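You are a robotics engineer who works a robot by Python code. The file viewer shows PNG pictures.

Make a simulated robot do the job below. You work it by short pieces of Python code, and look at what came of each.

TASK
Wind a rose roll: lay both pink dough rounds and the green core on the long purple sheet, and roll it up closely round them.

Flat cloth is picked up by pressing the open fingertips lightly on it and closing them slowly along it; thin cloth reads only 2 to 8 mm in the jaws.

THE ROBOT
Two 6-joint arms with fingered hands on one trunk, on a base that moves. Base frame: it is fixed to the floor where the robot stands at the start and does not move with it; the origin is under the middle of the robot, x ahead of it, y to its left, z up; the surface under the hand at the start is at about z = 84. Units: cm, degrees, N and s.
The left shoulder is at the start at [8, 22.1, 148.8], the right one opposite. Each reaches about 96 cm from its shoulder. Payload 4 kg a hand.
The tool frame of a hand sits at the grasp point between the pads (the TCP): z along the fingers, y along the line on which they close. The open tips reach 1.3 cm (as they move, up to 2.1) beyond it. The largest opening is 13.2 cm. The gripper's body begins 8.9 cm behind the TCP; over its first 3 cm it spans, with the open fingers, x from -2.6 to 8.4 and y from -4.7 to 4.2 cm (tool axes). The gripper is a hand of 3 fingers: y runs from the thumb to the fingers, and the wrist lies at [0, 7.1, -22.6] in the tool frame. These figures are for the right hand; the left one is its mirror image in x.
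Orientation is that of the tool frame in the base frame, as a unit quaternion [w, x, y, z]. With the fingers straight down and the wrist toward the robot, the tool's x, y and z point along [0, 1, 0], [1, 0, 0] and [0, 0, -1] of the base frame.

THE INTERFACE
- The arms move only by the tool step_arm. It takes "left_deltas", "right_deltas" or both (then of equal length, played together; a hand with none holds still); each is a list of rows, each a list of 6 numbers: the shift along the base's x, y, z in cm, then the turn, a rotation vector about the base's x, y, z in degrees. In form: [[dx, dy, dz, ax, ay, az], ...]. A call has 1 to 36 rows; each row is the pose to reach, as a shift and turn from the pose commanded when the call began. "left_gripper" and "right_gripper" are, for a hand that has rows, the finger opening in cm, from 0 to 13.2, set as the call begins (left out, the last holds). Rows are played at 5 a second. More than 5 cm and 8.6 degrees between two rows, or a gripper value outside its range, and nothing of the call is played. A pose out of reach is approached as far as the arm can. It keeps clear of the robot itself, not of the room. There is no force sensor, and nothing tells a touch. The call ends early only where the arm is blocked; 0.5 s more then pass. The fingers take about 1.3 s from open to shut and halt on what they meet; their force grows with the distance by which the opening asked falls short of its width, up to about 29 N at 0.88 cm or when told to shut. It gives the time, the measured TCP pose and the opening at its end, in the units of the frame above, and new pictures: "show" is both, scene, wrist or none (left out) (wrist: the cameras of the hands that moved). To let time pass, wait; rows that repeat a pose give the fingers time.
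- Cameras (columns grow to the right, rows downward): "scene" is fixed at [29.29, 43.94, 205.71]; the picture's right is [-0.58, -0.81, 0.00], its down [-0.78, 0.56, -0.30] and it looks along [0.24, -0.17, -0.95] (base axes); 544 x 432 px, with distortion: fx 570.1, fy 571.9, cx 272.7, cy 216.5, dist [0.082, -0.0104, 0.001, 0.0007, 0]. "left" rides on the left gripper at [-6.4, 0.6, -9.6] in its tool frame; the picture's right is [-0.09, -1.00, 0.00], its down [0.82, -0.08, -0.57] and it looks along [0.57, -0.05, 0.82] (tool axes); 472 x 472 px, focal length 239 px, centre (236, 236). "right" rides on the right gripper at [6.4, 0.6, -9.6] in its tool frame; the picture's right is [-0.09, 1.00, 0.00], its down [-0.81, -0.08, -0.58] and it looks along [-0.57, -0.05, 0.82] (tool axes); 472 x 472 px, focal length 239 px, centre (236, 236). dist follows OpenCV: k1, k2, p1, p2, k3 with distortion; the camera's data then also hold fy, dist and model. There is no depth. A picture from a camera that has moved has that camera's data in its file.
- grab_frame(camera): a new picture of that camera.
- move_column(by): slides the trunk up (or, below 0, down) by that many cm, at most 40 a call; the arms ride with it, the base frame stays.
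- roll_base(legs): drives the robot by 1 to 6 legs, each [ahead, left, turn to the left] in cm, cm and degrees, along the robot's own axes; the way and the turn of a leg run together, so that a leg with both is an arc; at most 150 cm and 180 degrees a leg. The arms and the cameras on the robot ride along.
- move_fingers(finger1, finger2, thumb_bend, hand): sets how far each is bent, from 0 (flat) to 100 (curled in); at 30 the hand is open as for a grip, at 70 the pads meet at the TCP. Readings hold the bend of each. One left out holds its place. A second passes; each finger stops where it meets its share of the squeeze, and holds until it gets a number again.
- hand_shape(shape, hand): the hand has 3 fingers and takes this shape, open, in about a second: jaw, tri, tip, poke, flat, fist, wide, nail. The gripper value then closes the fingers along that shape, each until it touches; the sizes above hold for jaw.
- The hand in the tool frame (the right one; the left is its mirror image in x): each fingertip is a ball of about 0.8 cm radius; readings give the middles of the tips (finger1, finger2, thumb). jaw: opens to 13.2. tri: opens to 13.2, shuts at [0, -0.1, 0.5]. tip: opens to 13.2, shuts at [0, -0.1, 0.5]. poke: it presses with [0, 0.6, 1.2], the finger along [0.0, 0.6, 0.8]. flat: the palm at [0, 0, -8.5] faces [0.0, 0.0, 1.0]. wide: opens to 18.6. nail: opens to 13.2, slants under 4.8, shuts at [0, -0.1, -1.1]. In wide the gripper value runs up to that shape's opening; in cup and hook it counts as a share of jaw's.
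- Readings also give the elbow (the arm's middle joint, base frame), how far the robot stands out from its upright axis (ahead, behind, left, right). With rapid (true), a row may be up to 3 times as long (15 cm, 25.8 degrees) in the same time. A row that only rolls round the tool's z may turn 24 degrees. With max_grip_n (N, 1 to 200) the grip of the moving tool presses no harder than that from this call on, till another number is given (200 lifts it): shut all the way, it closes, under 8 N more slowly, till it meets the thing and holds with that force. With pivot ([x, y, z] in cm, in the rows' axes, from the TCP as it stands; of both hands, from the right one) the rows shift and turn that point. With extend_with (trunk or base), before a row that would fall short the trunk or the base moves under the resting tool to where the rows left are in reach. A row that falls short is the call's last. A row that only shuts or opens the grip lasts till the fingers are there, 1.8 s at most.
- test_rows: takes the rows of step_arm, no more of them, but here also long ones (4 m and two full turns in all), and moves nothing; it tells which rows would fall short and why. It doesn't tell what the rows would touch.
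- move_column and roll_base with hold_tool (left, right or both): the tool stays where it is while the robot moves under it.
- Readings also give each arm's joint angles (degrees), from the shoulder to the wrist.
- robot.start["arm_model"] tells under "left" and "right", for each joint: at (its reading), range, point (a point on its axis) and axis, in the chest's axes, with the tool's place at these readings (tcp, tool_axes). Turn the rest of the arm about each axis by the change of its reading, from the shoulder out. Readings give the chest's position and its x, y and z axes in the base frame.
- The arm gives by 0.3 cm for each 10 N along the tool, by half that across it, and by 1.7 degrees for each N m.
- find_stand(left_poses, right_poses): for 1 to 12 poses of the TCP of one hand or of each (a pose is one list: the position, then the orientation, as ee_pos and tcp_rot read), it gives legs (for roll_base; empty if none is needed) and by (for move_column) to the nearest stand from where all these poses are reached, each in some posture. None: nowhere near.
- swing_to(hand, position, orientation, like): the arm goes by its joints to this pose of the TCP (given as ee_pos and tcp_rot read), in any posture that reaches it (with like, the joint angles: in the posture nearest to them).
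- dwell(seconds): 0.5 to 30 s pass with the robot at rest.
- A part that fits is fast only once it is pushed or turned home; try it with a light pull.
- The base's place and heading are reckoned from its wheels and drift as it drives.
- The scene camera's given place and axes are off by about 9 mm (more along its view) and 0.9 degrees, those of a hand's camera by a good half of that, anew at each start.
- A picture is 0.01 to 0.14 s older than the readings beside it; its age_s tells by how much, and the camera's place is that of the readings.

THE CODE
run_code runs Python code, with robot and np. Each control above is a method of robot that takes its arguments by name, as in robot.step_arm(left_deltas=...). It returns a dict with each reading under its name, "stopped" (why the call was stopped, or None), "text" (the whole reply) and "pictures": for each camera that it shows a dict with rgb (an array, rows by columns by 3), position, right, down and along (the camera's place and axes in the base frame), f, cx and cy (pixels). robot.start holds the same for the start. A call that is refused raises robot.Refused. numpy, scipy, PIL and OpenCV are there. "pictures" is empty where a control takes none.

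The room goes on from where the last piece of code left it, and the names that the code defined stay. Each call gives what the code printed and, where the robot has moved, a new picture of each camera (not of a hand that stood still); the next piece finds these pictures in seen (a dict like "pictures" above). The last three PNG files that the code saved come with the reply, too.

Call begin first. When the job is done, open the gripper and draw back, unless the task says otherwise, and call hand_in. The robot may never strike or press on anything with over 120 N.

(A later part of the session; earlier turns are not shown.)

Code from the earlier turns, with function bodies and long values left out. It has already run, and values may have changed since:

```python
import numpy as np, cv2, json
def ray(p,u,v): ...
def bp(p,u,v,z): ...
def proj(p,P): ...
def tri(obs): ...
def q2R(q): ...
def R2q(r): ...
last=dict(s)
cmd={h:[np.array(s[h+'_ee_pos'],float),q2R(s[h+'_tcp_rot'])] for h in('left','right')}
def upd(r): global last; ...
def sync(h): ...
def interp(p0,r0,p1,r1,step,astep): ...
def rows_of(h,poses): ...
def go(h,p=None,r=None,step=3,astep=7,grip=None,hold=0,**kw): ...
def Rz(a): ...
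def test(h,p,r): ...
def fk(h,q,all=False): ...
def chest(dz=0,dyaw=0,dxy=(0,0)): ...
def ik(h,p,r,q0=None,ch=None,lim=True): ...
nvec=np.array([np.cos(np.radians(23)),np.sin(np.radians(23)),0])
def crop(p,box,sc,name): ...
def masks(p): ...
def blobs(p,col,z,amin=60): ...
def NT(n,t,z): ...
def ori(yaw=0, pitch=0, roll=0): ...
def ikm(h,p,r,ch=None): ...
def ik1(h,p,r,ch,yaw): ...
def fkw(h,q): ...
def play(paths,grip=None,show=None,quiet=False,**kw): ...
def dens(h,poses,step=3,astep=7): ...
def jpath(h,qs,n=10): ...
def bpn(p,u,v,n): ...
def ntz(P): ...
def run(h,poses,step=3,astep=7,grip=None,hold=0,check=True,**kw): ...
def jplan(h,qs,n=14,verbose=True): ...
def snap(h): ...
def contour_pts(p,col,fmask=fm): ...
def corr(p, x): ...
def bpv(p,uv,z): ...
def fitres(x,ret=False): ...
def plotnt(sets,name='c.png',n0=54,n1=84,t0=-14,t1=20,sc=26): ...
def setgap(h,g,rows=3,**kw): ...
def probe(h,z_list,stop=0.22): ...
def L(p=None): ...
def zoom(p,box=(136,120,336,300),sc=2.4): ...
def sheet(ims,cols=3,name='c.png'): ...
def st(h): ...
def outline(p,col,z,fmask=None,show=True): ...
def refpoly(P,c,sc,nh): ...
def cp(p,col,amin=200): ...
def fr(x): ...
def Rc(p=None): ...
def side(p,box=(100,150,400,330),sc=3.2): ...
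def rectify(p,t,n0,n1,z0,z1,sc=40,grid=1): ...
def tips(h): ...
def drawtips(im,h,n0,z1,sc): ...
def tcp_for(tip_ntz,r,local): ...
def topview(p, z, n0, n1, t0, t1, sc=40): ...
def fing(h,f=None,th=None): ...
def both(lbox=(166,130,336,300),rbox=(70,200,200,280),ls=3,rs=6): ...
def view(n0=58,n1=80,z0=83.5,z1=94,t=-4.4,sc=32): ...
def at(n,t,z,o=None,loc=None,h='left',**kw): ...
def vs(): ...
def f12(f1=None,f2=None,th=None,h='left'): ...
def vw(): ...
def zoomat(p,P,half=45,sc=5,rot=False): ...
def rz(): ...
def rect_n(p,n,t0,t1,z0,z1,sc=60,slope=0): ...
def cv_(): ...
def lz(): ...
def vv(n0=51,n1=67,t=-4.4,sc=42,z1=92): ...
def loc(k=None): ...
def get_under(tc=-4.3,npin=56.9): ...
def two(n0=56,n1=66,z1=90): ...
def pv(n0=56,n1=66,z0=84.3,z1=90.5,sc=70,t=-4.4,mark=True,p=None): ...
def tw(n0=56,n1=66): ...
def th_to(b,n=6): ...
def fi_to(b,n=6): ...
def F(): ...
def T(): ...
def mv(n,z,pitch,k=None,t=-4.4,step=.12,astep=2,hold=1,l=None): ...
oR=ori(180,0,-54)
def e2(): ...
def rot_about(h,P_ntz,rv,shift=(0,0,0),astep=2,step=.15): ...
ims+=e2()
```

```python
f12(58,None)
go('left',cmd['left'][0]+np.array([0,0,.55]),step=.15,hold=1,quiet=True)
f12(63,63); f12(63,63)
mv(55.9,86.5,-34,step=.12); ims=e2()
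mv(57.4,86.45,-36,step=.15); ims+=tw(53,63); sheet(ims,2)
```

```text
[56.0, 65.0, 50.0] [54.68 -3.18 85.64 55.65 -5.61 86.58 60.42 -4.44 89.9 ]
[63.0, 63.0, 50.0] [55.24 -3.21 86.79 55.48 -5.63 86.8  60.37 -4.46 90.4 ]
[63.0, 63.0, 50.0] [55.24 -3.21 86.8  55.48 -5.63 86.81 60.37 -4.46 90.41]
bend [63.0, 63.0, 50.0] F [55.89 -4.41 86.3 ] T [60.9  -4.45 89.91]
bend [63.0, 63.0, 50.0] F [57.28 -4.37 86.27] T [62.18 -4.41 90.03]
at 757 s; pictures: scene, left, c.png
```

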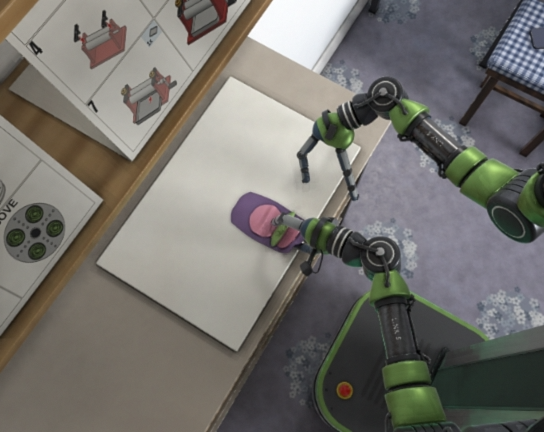

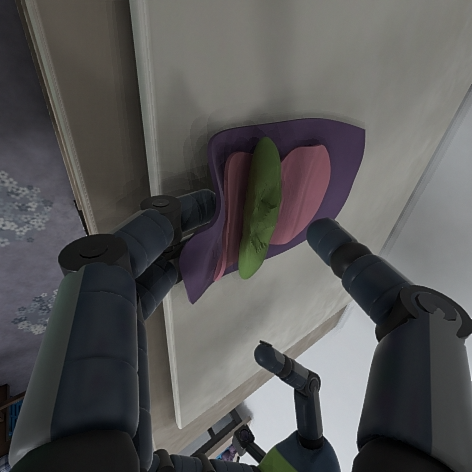

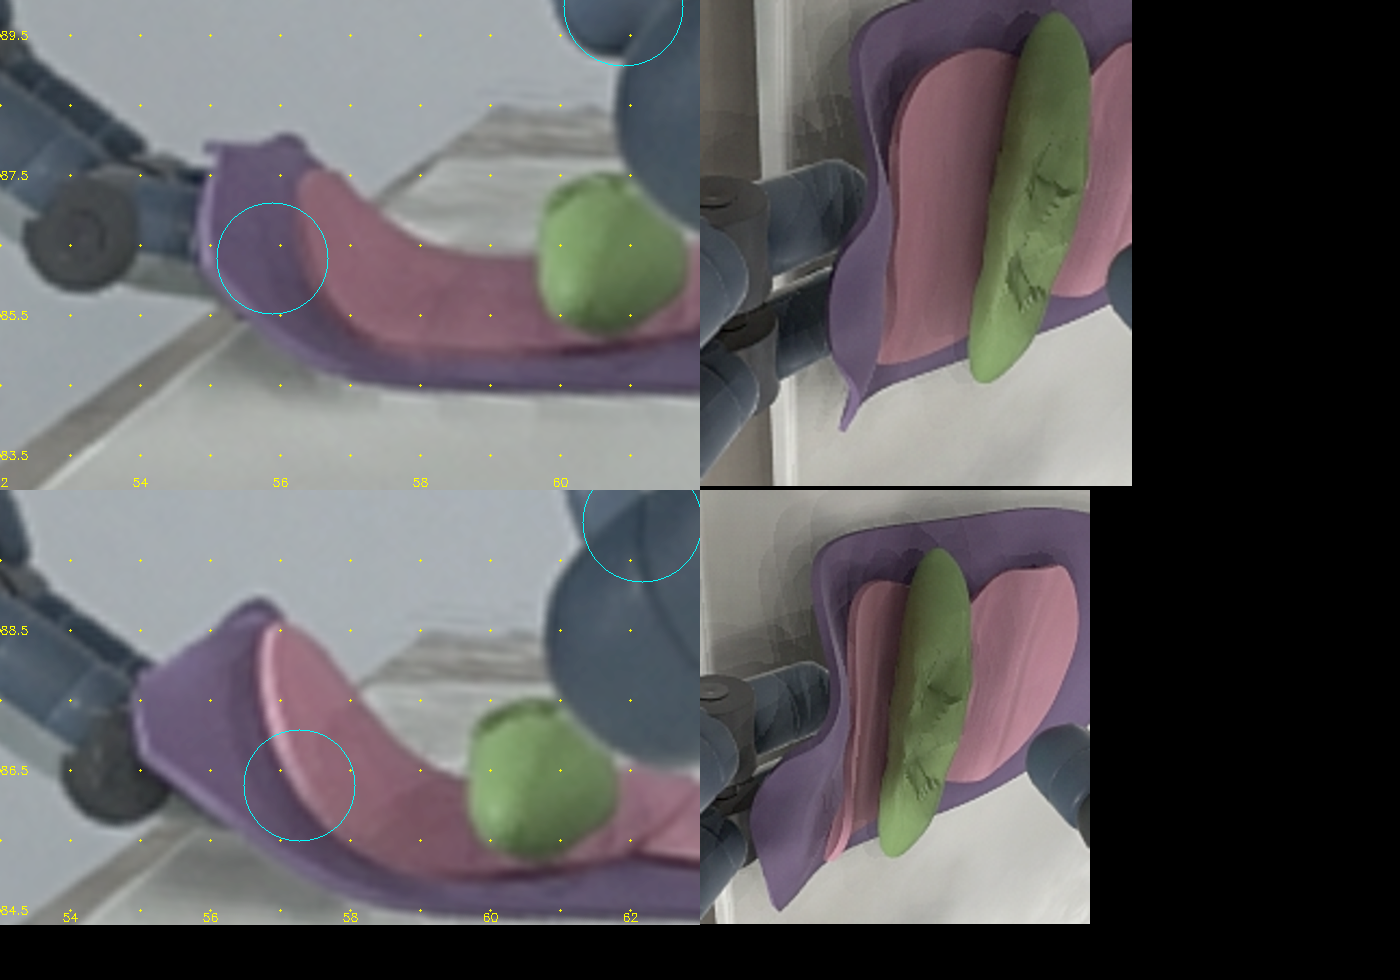

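```python
mv(57.3,86.9,-22,step=.12); ims=tw(53,63)
f12(55,None); f12(55,None); ims+=tw(53,63)
sheet(ims,2)
```

```text
bend [63.0, 63.0, 50.0] F [57.26 -4.48 86.76] T [62.91 -4.52 89.25]
[56.0, 63.0, 50.0] [56.25 -3.26 86.41 57.36 -5.68 86.75 62.89 -4.51 89.26]
[55.0, 63.0, 50.0] [56.14 -3.25 86.37 57.36 -5.68 86.75 62.89 -4.51 89.26]
at 761 s; pictures: scene, left, c.png
```

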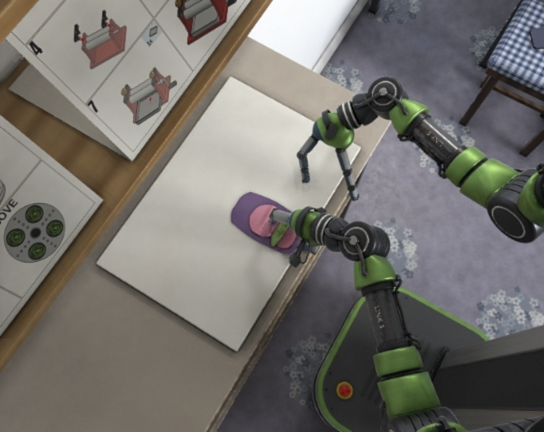

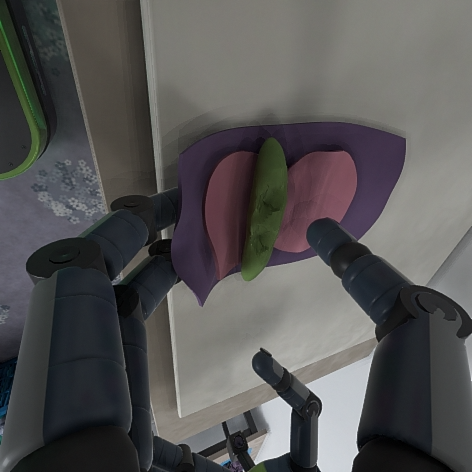

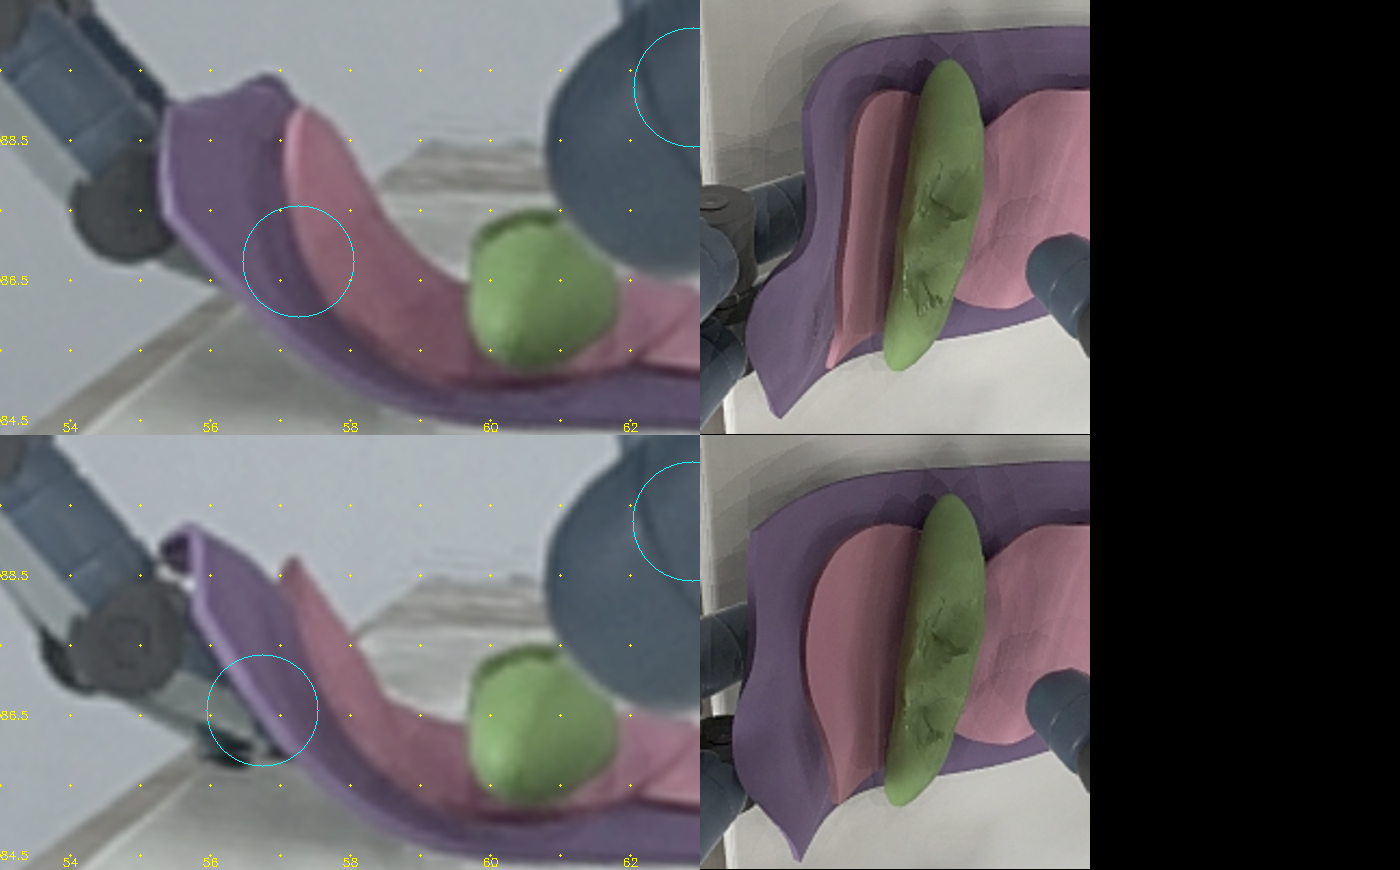

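```python
f12(61,61); f12(61,61)
mv(57.45,86.5,-30,step=.12); ims=tw(54,64)
mv(57.95,87.2,-34,step=.15); mv(58.6,87.95,-36,step=.15); mv(59.3,88.3,-36,step=.15); 
ims+=tw(56,66)
sheet(ims,2)
```

```text
[61.0, 61.0, 50.0] [56.96 -3.25 86.6  56.91 -5.64 86.59 62.89 -4.51 89.26]
[61.0, 61.0, 50.0] [56.96 -3.25 86.6  56.91 -5.64 86.59 62.89 -4.51 89.26]
bend [61.0, 61.0, 50.0] F [57.39 -4.4  86.32] T [62.91 -4.46 89.79]
bend [61.0, 61.0, 50.0] F [58.   -4.39 87.01] T [63.26 -4.45 90.86]
bend [61.0, 61.0, 50.0] F [58.62 -4.34 87.83] T [63.76 -4.41 91.85]
bend [61.0, 61.0, 50.0] F [59.31 -4.3  88.12] T [64.45 -4.37 92.14]
at 769 s; pictures: scene, left, c.png
```

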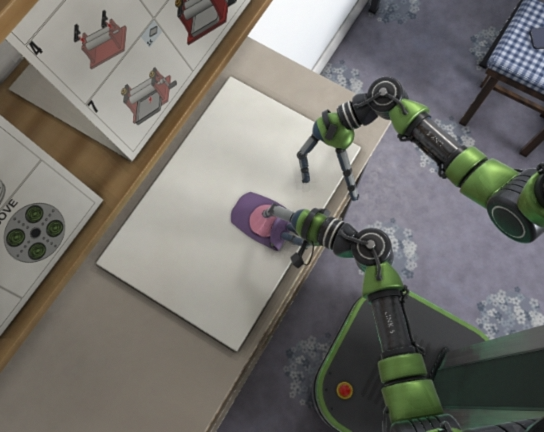

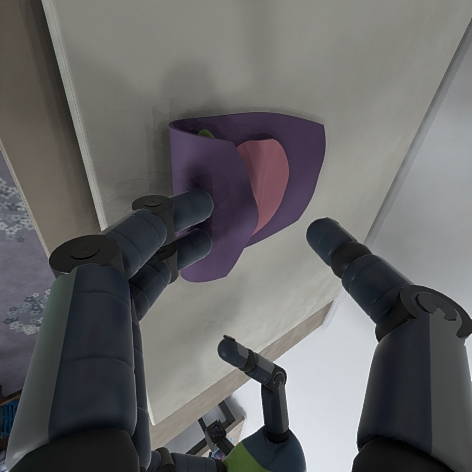

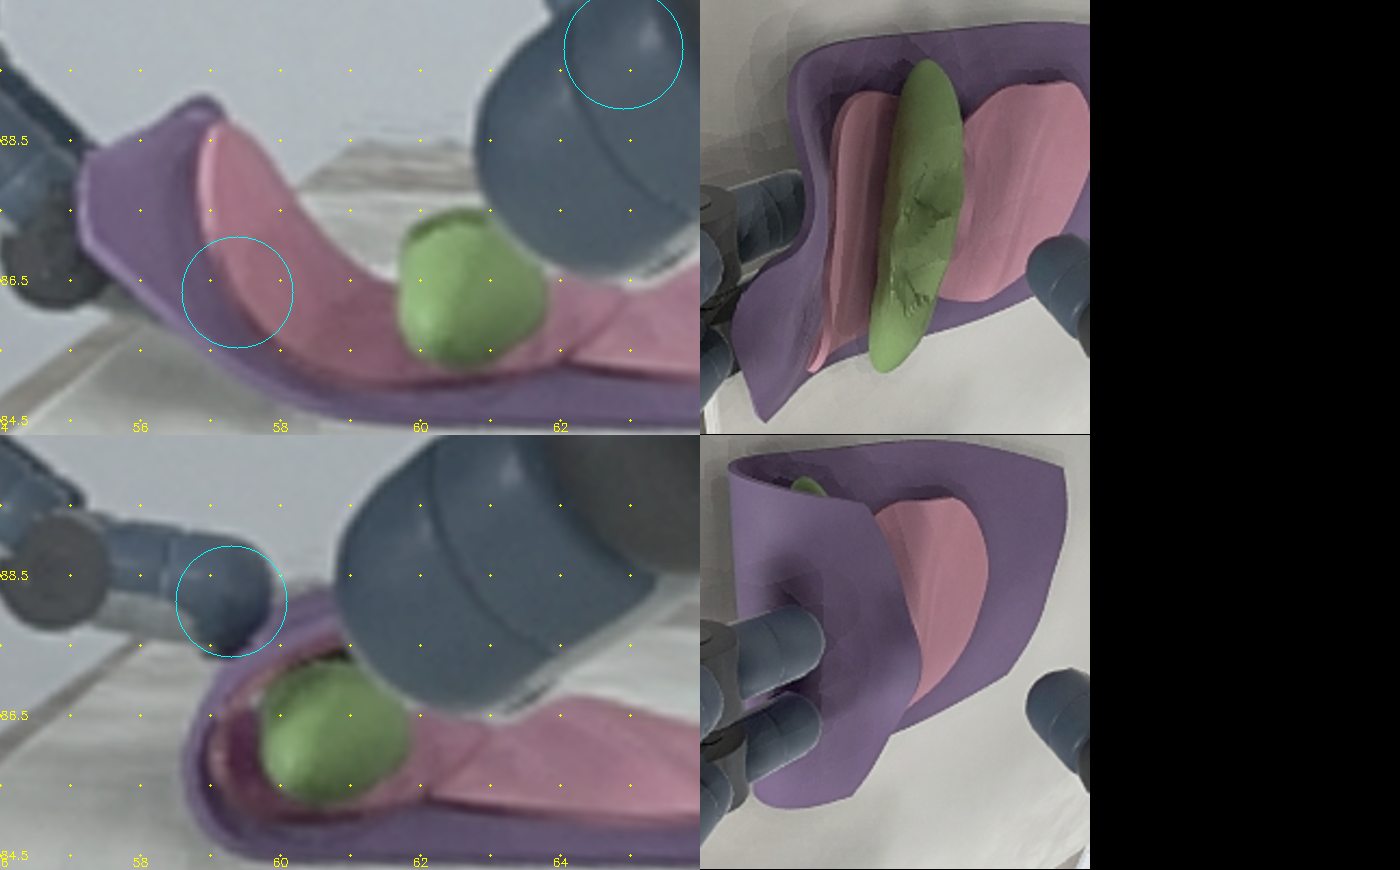

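```python
mv(59.7,88.38,-36,step=.1); mv(60.0,88.42,-36,step=.1)
RT=np.array([0.03,-0.84,0.37])
def rt(n,t,z,step=.3,hold=1,o=None):
    o=oR if o is None else o
    run('right',[(tcp_for((n,t,z),o,RT),o)],step=step,astep=2,hold=hold,quiet=True); print('right thumb',tips('right')[2],'f2',tips('right')[1])
rt(61.5,-14,90.6,step=1); rt(61.5,-10,90.4,step=.6)
ims=tw(56,66)
rt(61.4,-7.6,90.0,step=.4)
ims+=tw(56,66); sheet(ims,2)
```

```text
bend [61.0, 61.0, 50.0] F [59.65 -4.29 88.26] T [64.79 -4.36 92.28]
bend [61.0, 61.0, 50.0] F [59.99 -4.33 88.36] T [65.13 -4.41 92.39]
right thumb [ 61.47 -13.92  90.58] f2 [ 50.4  -14.67  92.57]
right thumb [ 61.43 -10.    90.42] f2 [ 50.35 -10.75  92.41]
right thumb [61.41 -7.55 90.06] f2 [50.33 -8.33 92.04]
at 777 s; pictures: scene, right, left, c.png
```

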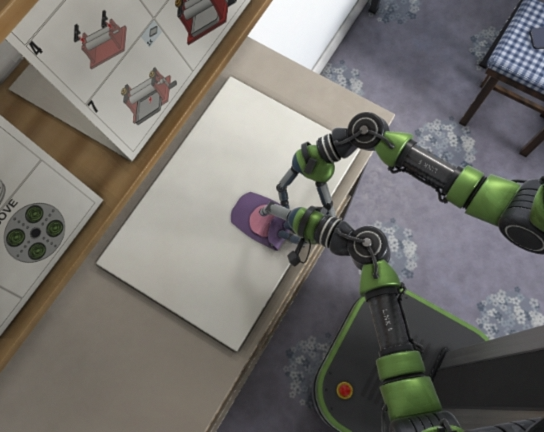

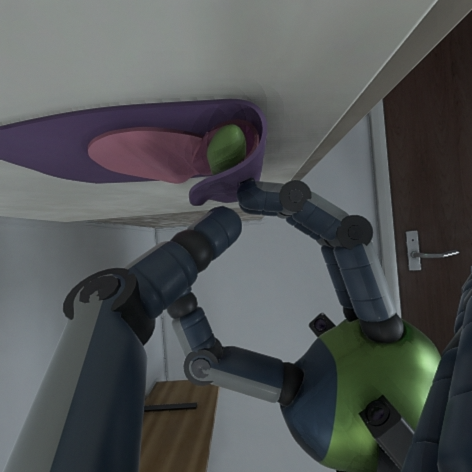

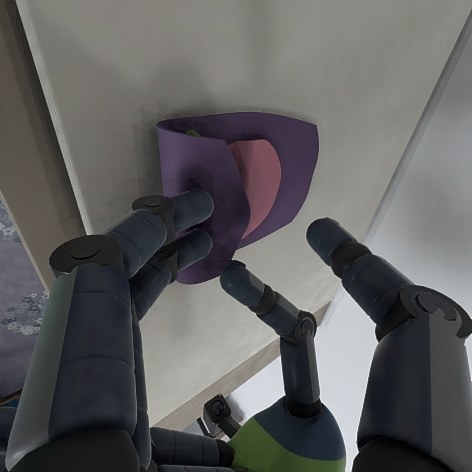

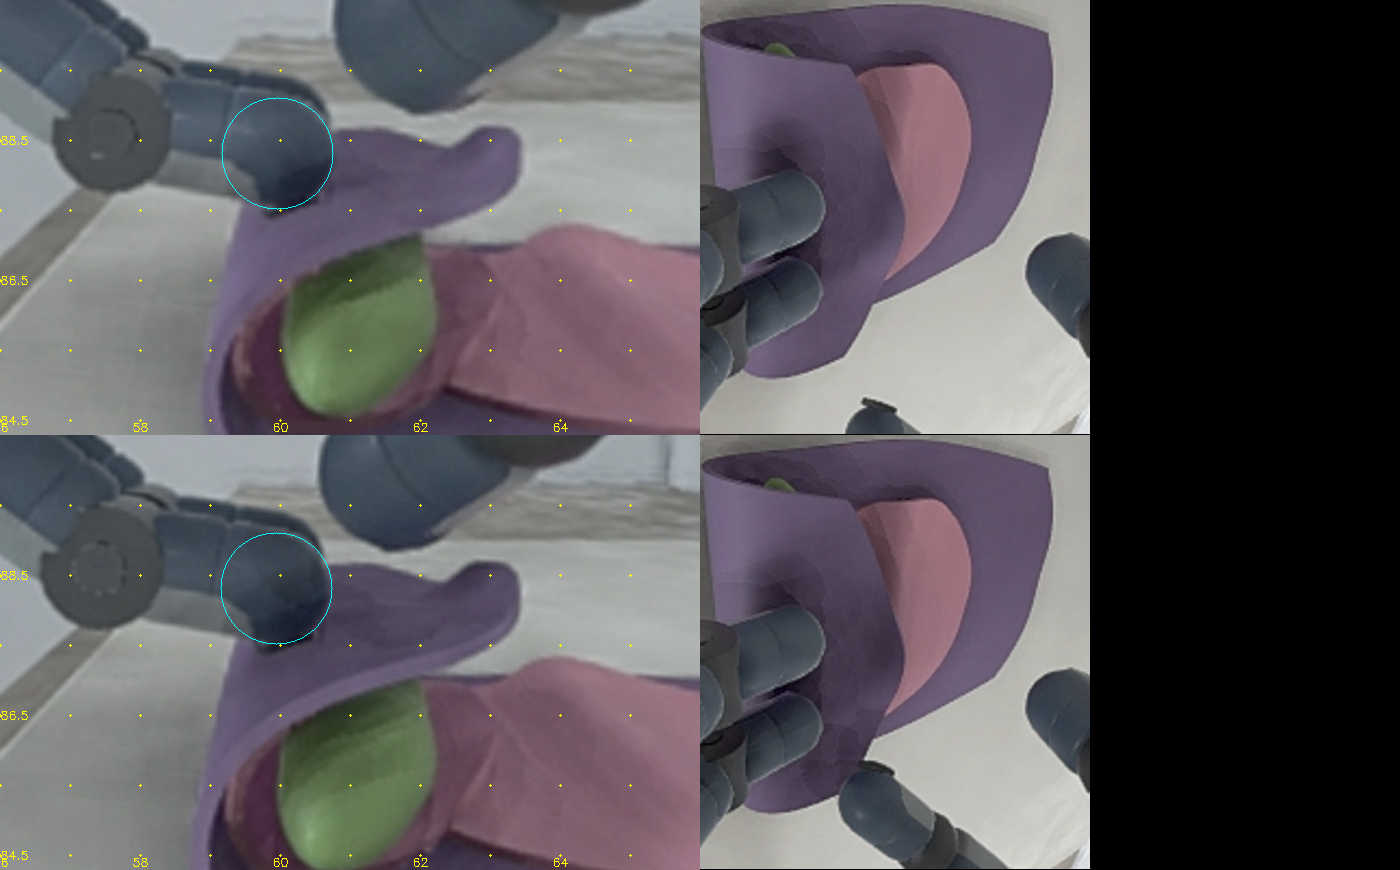

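```python
def pr2(t=-7.2,n0=57.5,n1=65.5): return pv(n0,n1,84.0,90,85,t=t,mark=False)
def lz2(): return zoom(L(),(146,110,306,320),2.43)
rt(61.1,-7.25,89.0,step=.2); ims=[pr2(),lz2()]
rt(61.1,-7.25,88.55,step=.1); ims+=[pr2(),lz2()]
print(last['right_fingertips'])
sheet(ims,2)
```

```text
right thumb [61.16 -7.27 88.99] f2 [50.09 -8.04 90.97]
right thumb [61.15 -7.32 88.58] f2 [50.08 -8.11 90.57]
[[1.2, 10.28, -1.22], [-1.14, 10.24, -1.38], [0.03, -0.84, 0.37]]
at 779 s; pictures: scene, right, c.png
```

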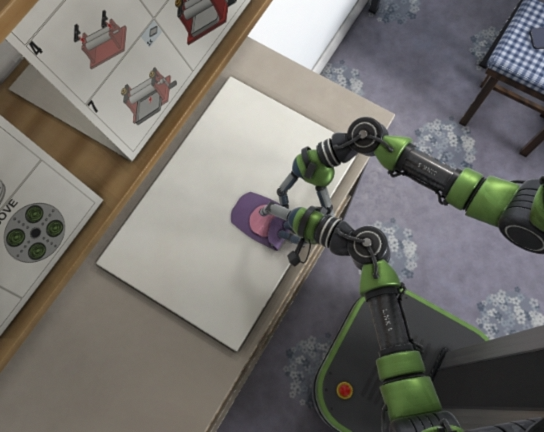

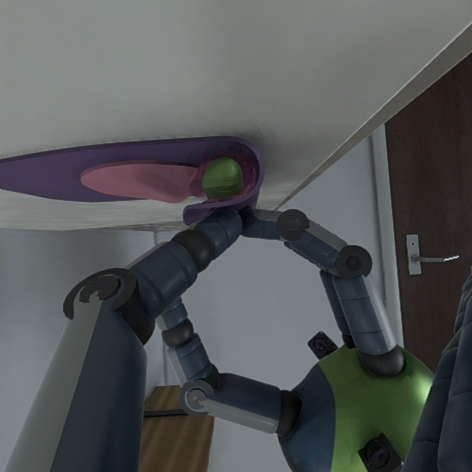

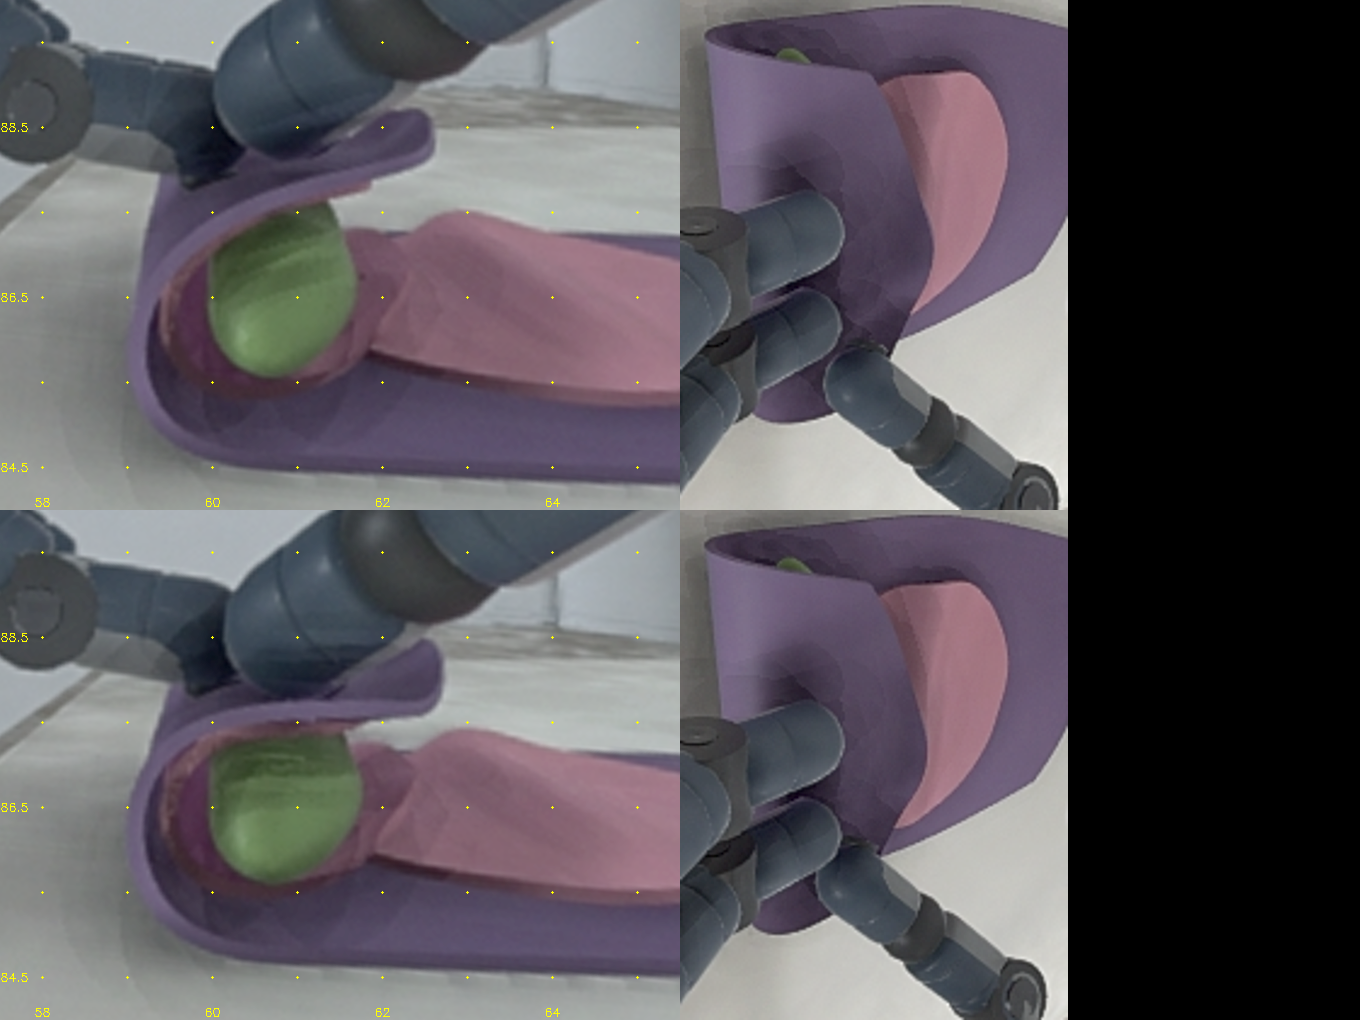

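```python
rt(61.1,-7.25,88.3,step=.06,hold=2); ims=[pr2(),lz2()]
th_to(66)
mv(60.25,88.42,-12,t=-4.3)
ims+=[pv(),lz2()]
sheet(ims,2)
```

```text
right thumb [60.91 -7.18 88.33] f2 [49.83 -7.96 90.31]
[61.0, 61.0, 66.0] [[-1.2, 2.32, 0.66], [1.19, 2.36, 0.64], [0.01, -1.61, 0.46]] [59.99 -3.14 88.32 59.93 -5.53 88.3  63.05 -4.38 90.78]
bend [61.0, 61.0, 66.0] F [60.22 -4.19 88.37] T [64.05 -4.22 89.37]
at 786 s; pictures: scene, left, c.png
```

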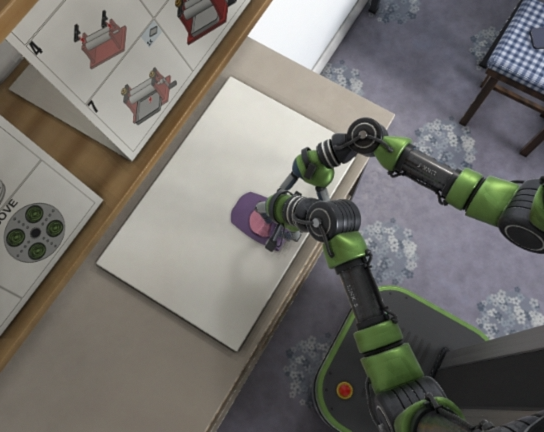

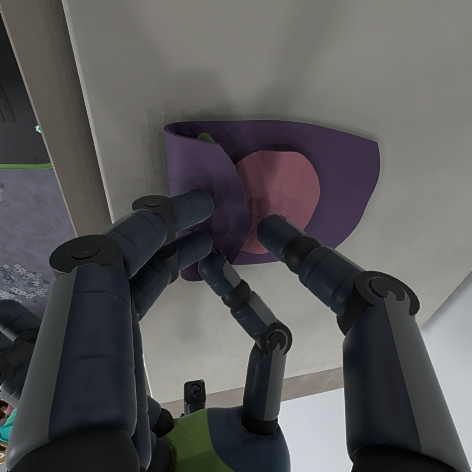

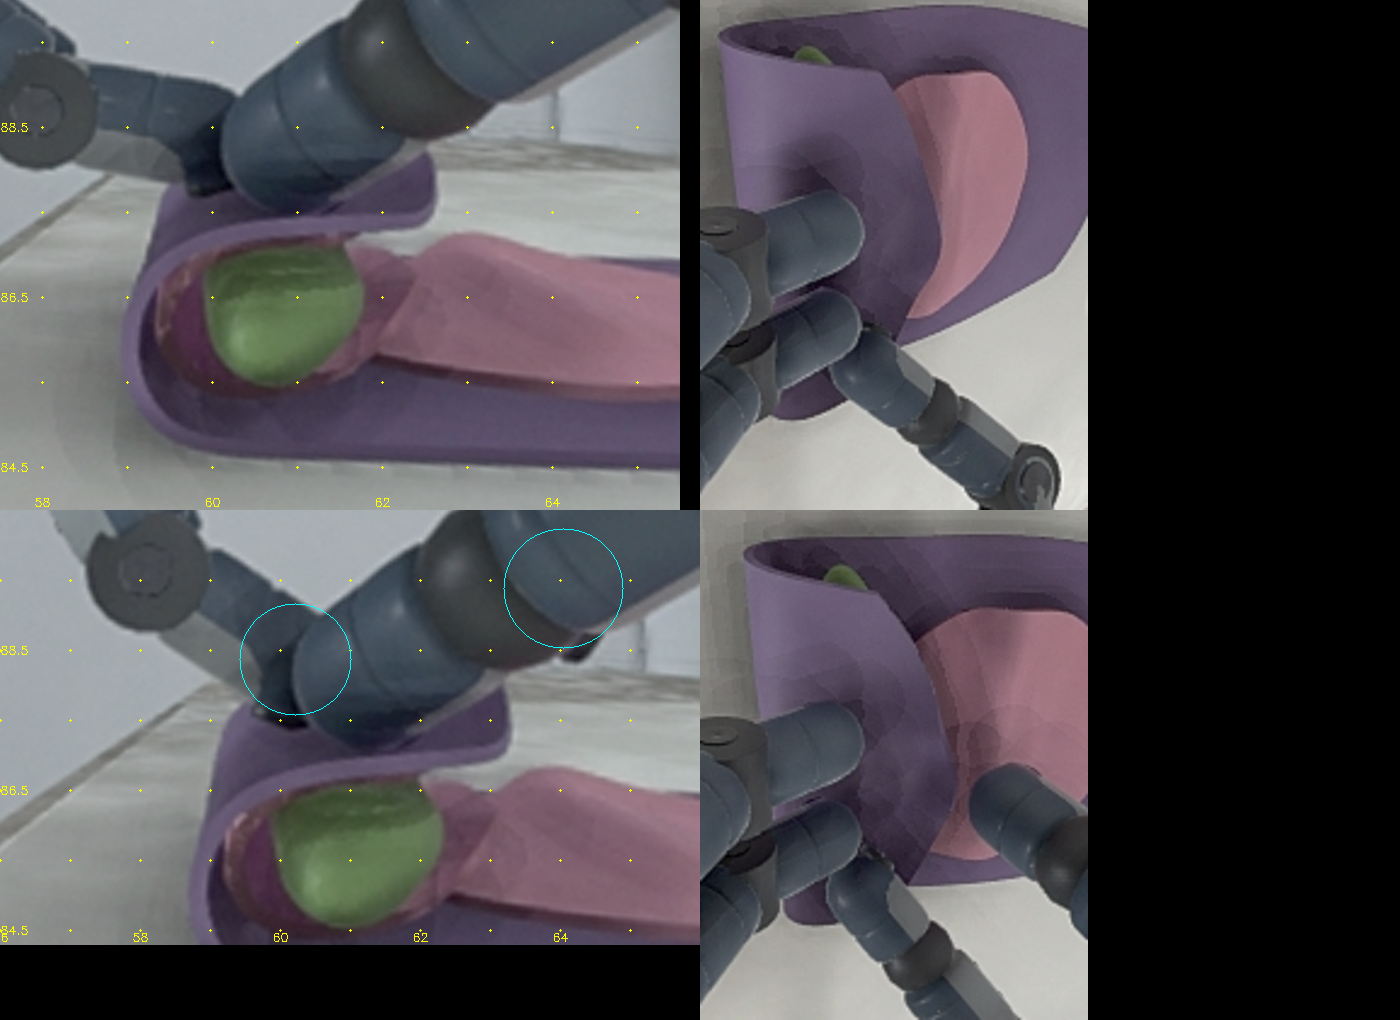

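```python
rt(61.2,-7.5,88.9,step=.15)
mv(60.75,88.42,-12,t=-4.3,step=.08); ims=[pr2(),lz2()]
mv(61.2,88.42,-12,t=-4.3,step=.08); ims+=[pr2(),lz2()]
sheet(ims,2)
```

```text
right thumb [61.22 -7.43 88.85] f2 [50.15 -8.21 90.83]
bend [61.0, 61.0, 66.0] F [60.57 -4.29 88.26] T [64.39 -4.33 89.26]
bend [61.0, 61.0, 66.0] F [61.16 -4.31 88.32] T [64.98 -4.35 89.32]
at 791 s; pictures: scene, right, left, c.png
```

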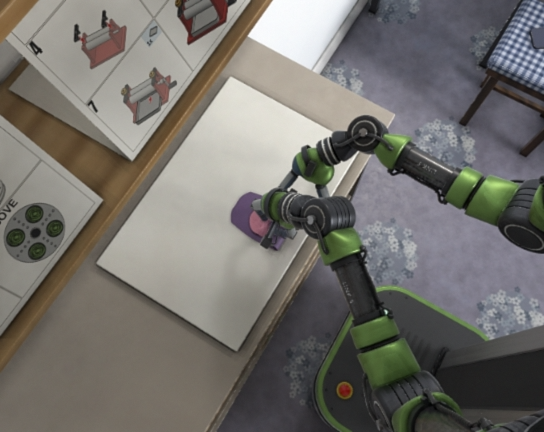

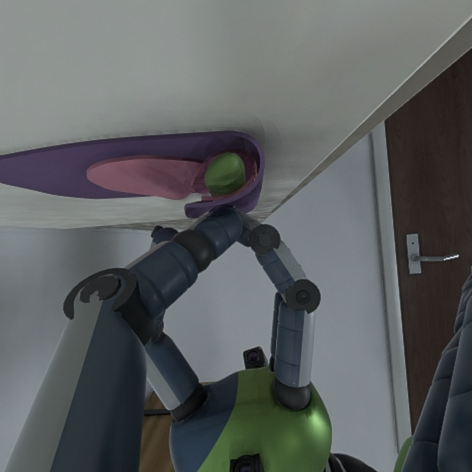

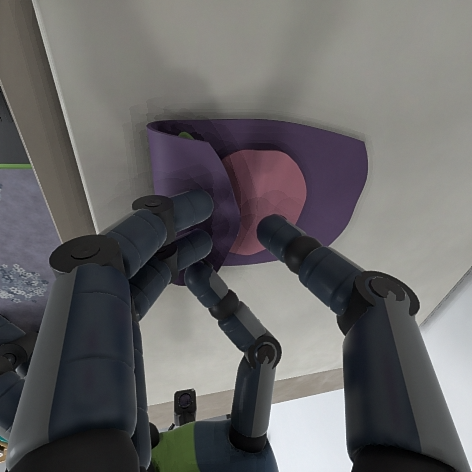

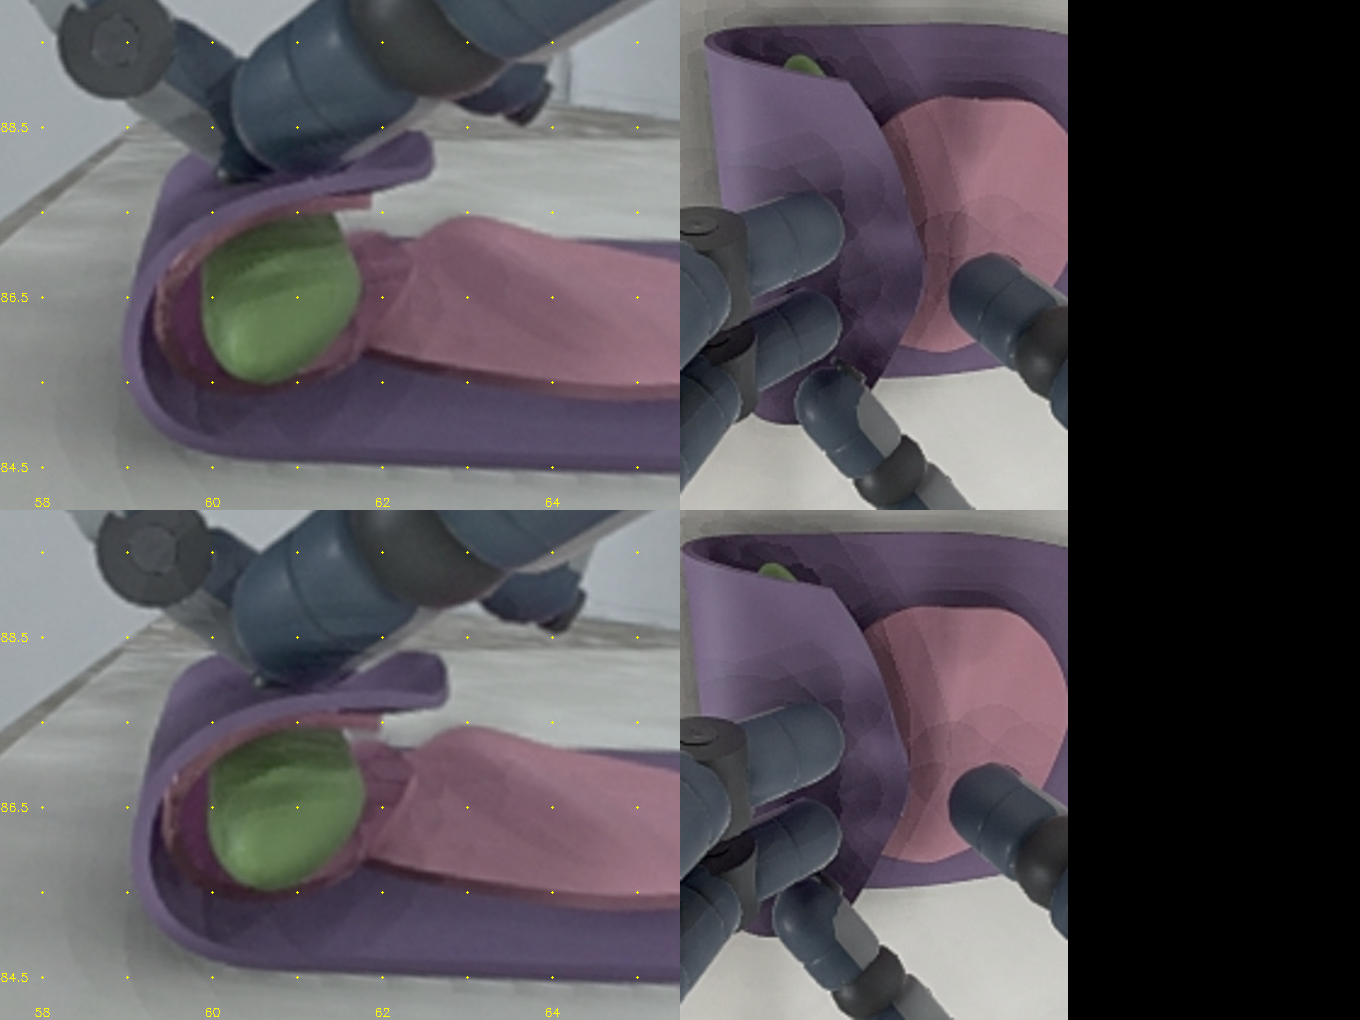

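```python
rt(61.15,-7.35,88.3,step=.08,hold=2)
mv(61.1,88.75,-12,t=-4.3,step=.1); ims=[pr2(),lz2()]
th_to(55)
mv(59.2,88.7,-22,t=-4.3,step=.25); ims+=[pr2(),lz2()]
sheet(ims,2)
```

```text
right thumb [61.18 -7.37 88.28] f2 [50.11 -8.15 90.26]
bend [61.0, 61.0, 66.0] F [61.19 -4.13 88.61] T [65.01 -4.17 89.61]
[61.0, 61.0, 55.0] [[-1.2, 2.32, 0.66], [1.19, 2.36, 0.64], [-0.01, -3.43, 0.41]] [61.21 -2.93 88.62 61.16 -5.32 88.62 66.78 -4.14 90.05]
bend [61.0, 61.0, 55.0] F [59.17 -4.16 88.59] T [64.44 -4.19 90.95]
at 798 s; pictures: scene, right, left, c.png
```

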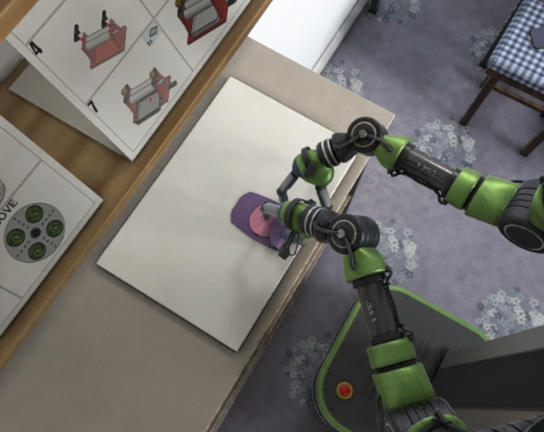

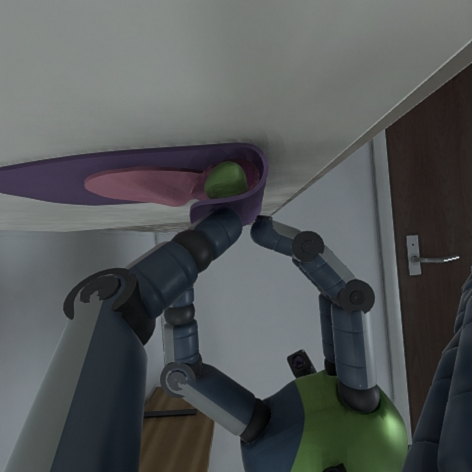

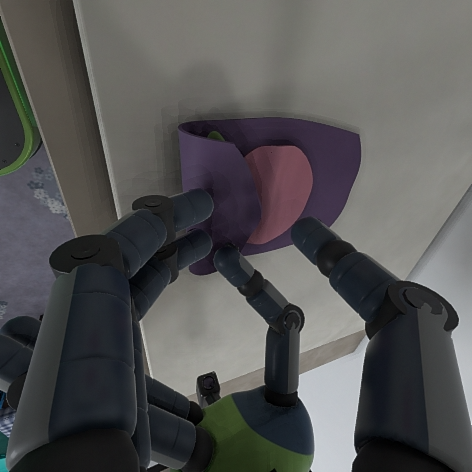

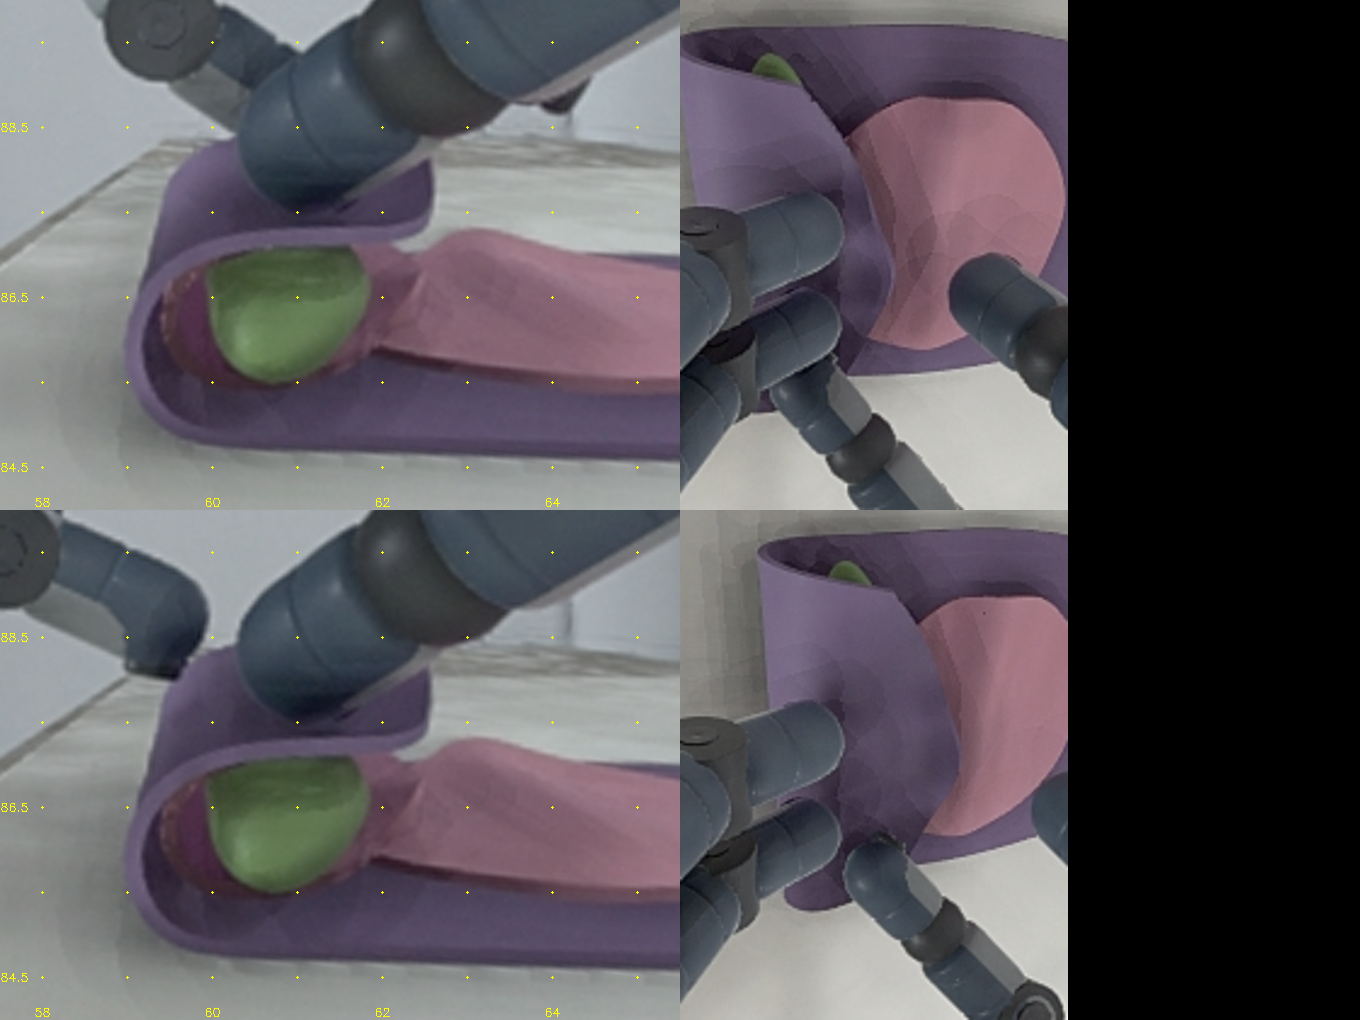

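```python
mv(57.6,88.3,-33,t=-4.3,step=.3); fi_to(64); th_to(50)
mv(57.7,86.55,-33,t=-4.3,step=.2)
mv(58.2,86.5,-33,t=-4.3,step=.1); ims=[pr2(),lz2()]
rt(61.3,-7.4,88.75,step=.1)
mv(58.75,86.75,-33,t=-4.3,step=.08); ims+=[pr2(),lz2()]
sheet(ims,2)
```

```text
bend [61.0, 61.0, 55.0] F [57.57 -4.3  88.12] T [62.28 -4.32 91.46]
[64.0, 64.0, 55.0] [[-1.2, 1.79, 0.53], [1.14, 1.81, 0.57], [-0.01, -3.43, 0.41]] [57.95 -3.1  88.51 57.95 -5.44 88.46 62.26 -4.31 91.45]
[64.0, 64.0, 50.0] [[-1.24, 1.73, 0.5], [1.14, 1.81, 0.57], [0.02, -4.12, 0.37]] [57.99 -3.06 88.57 57.95 -5.44 88.46 62.82 -4.35 91.86]
bend [64.0, 64.0, 50.0] F [57.62 -4.13 86.35] T [62.47 -4.24 89.69]
bend [64.0, 64.0, 50.0] F [58.19 -4.09 86.42] T [63.04 -4.19 89.76]
right thumb [61.18 -7.4  88.73] f2 [50.1  -8.18 90.71]
bend [64.0, 64.0, 50.0] F [58.75 -4.12 86.58] T [63.6  -4.24 89.98]
at 809 s; pictures: scene, right, left, c.png
```

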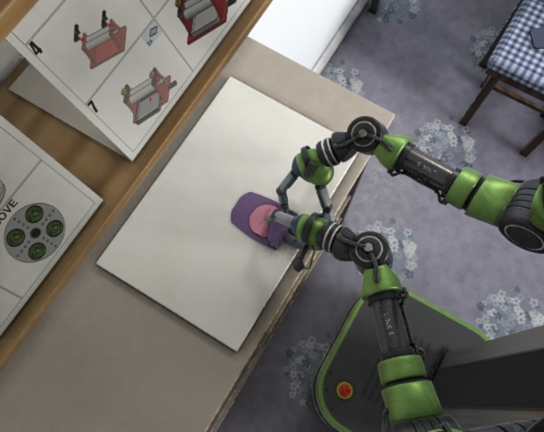

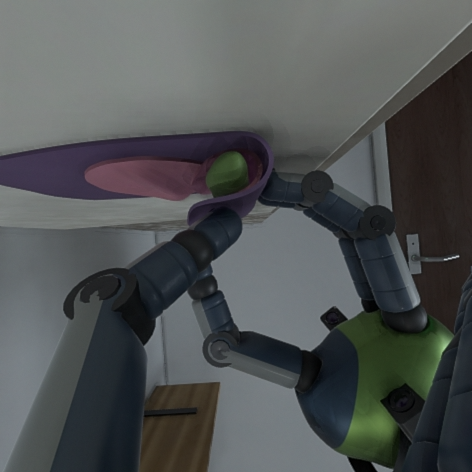

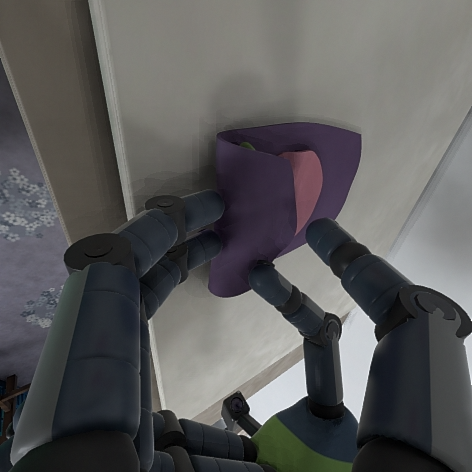

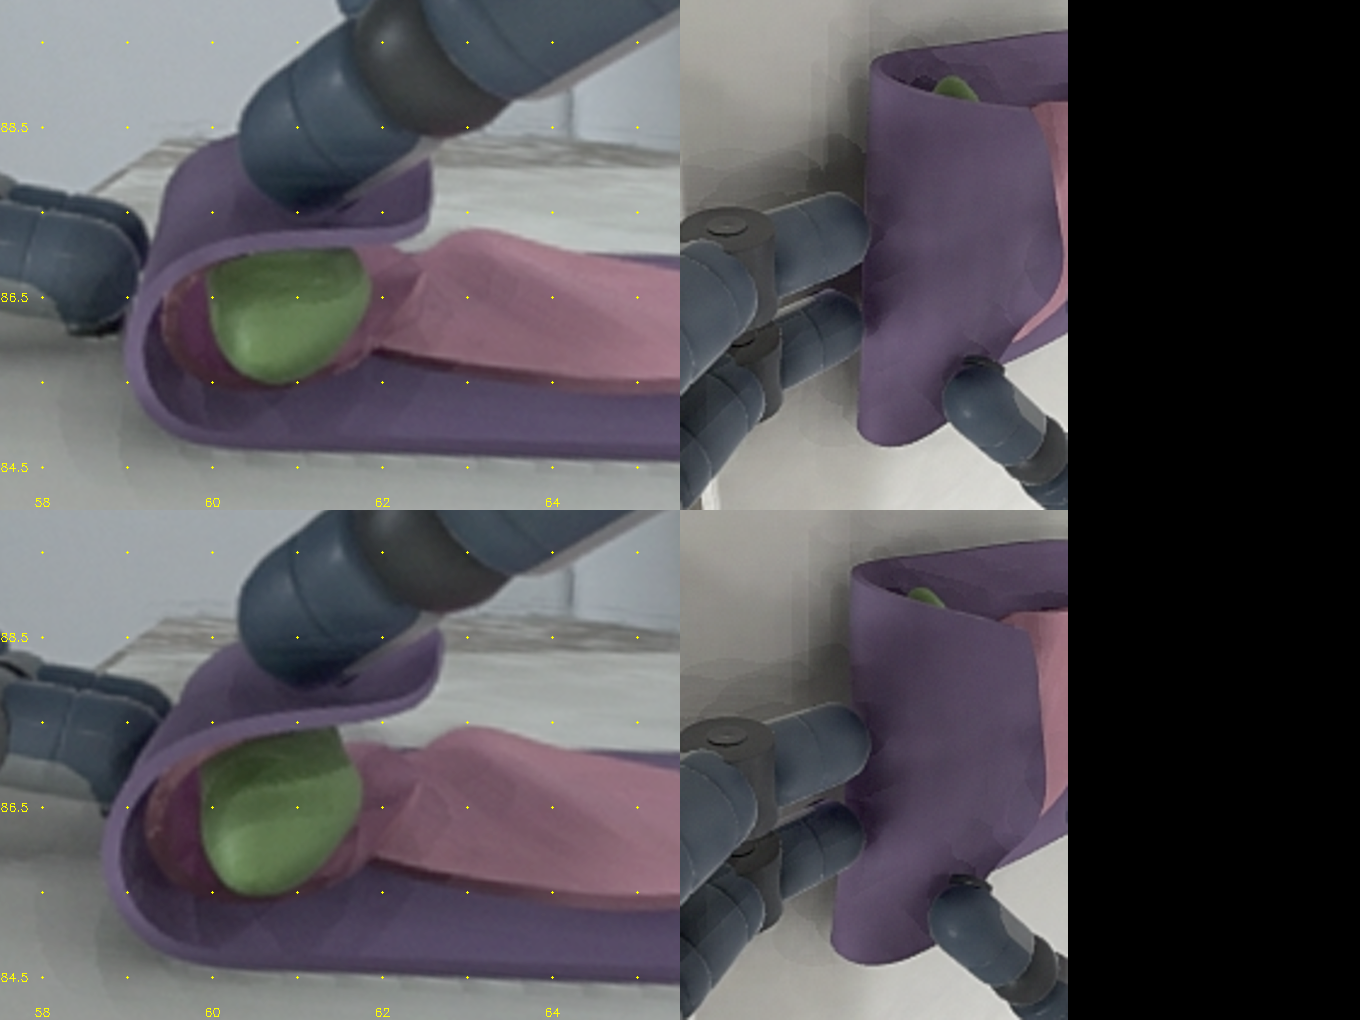

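```python
mv(59.05,86.95,-33,t=-4.3,step=.08); ims=[pv(57,66,84,91,75),lz2()]
th_to(56); th_to(61)
ims+=[pv(57,66,84,91,75),lz2()]
sheet(ims,2)
```

```text
bend [64.0, 64.0, 50.0] F [58.92 -4.12 86.78] T [63.78 -4.23 90.18]
[64.0, 64.0, 56.0] [[-1.27, 1.8, 0.59], [1.14, 1.81, 0.57], [0.01, -3.32, 0.46]] [58.94 -2.92 86.78 58.91 -5.33 86.78 63.16 -4.22 89.67]
[64.0, 64.0, 61.0] [[-1.27, 1.8, 0.59], [1.14, 1.81, 0.57], [0.01, -2.4, 0.52]] [58.94 -2.92 86.78 58.91 -5.33 86.78 62.42 -4.22 89.12]
at 812 s; pictures: scene, left, c.png
```

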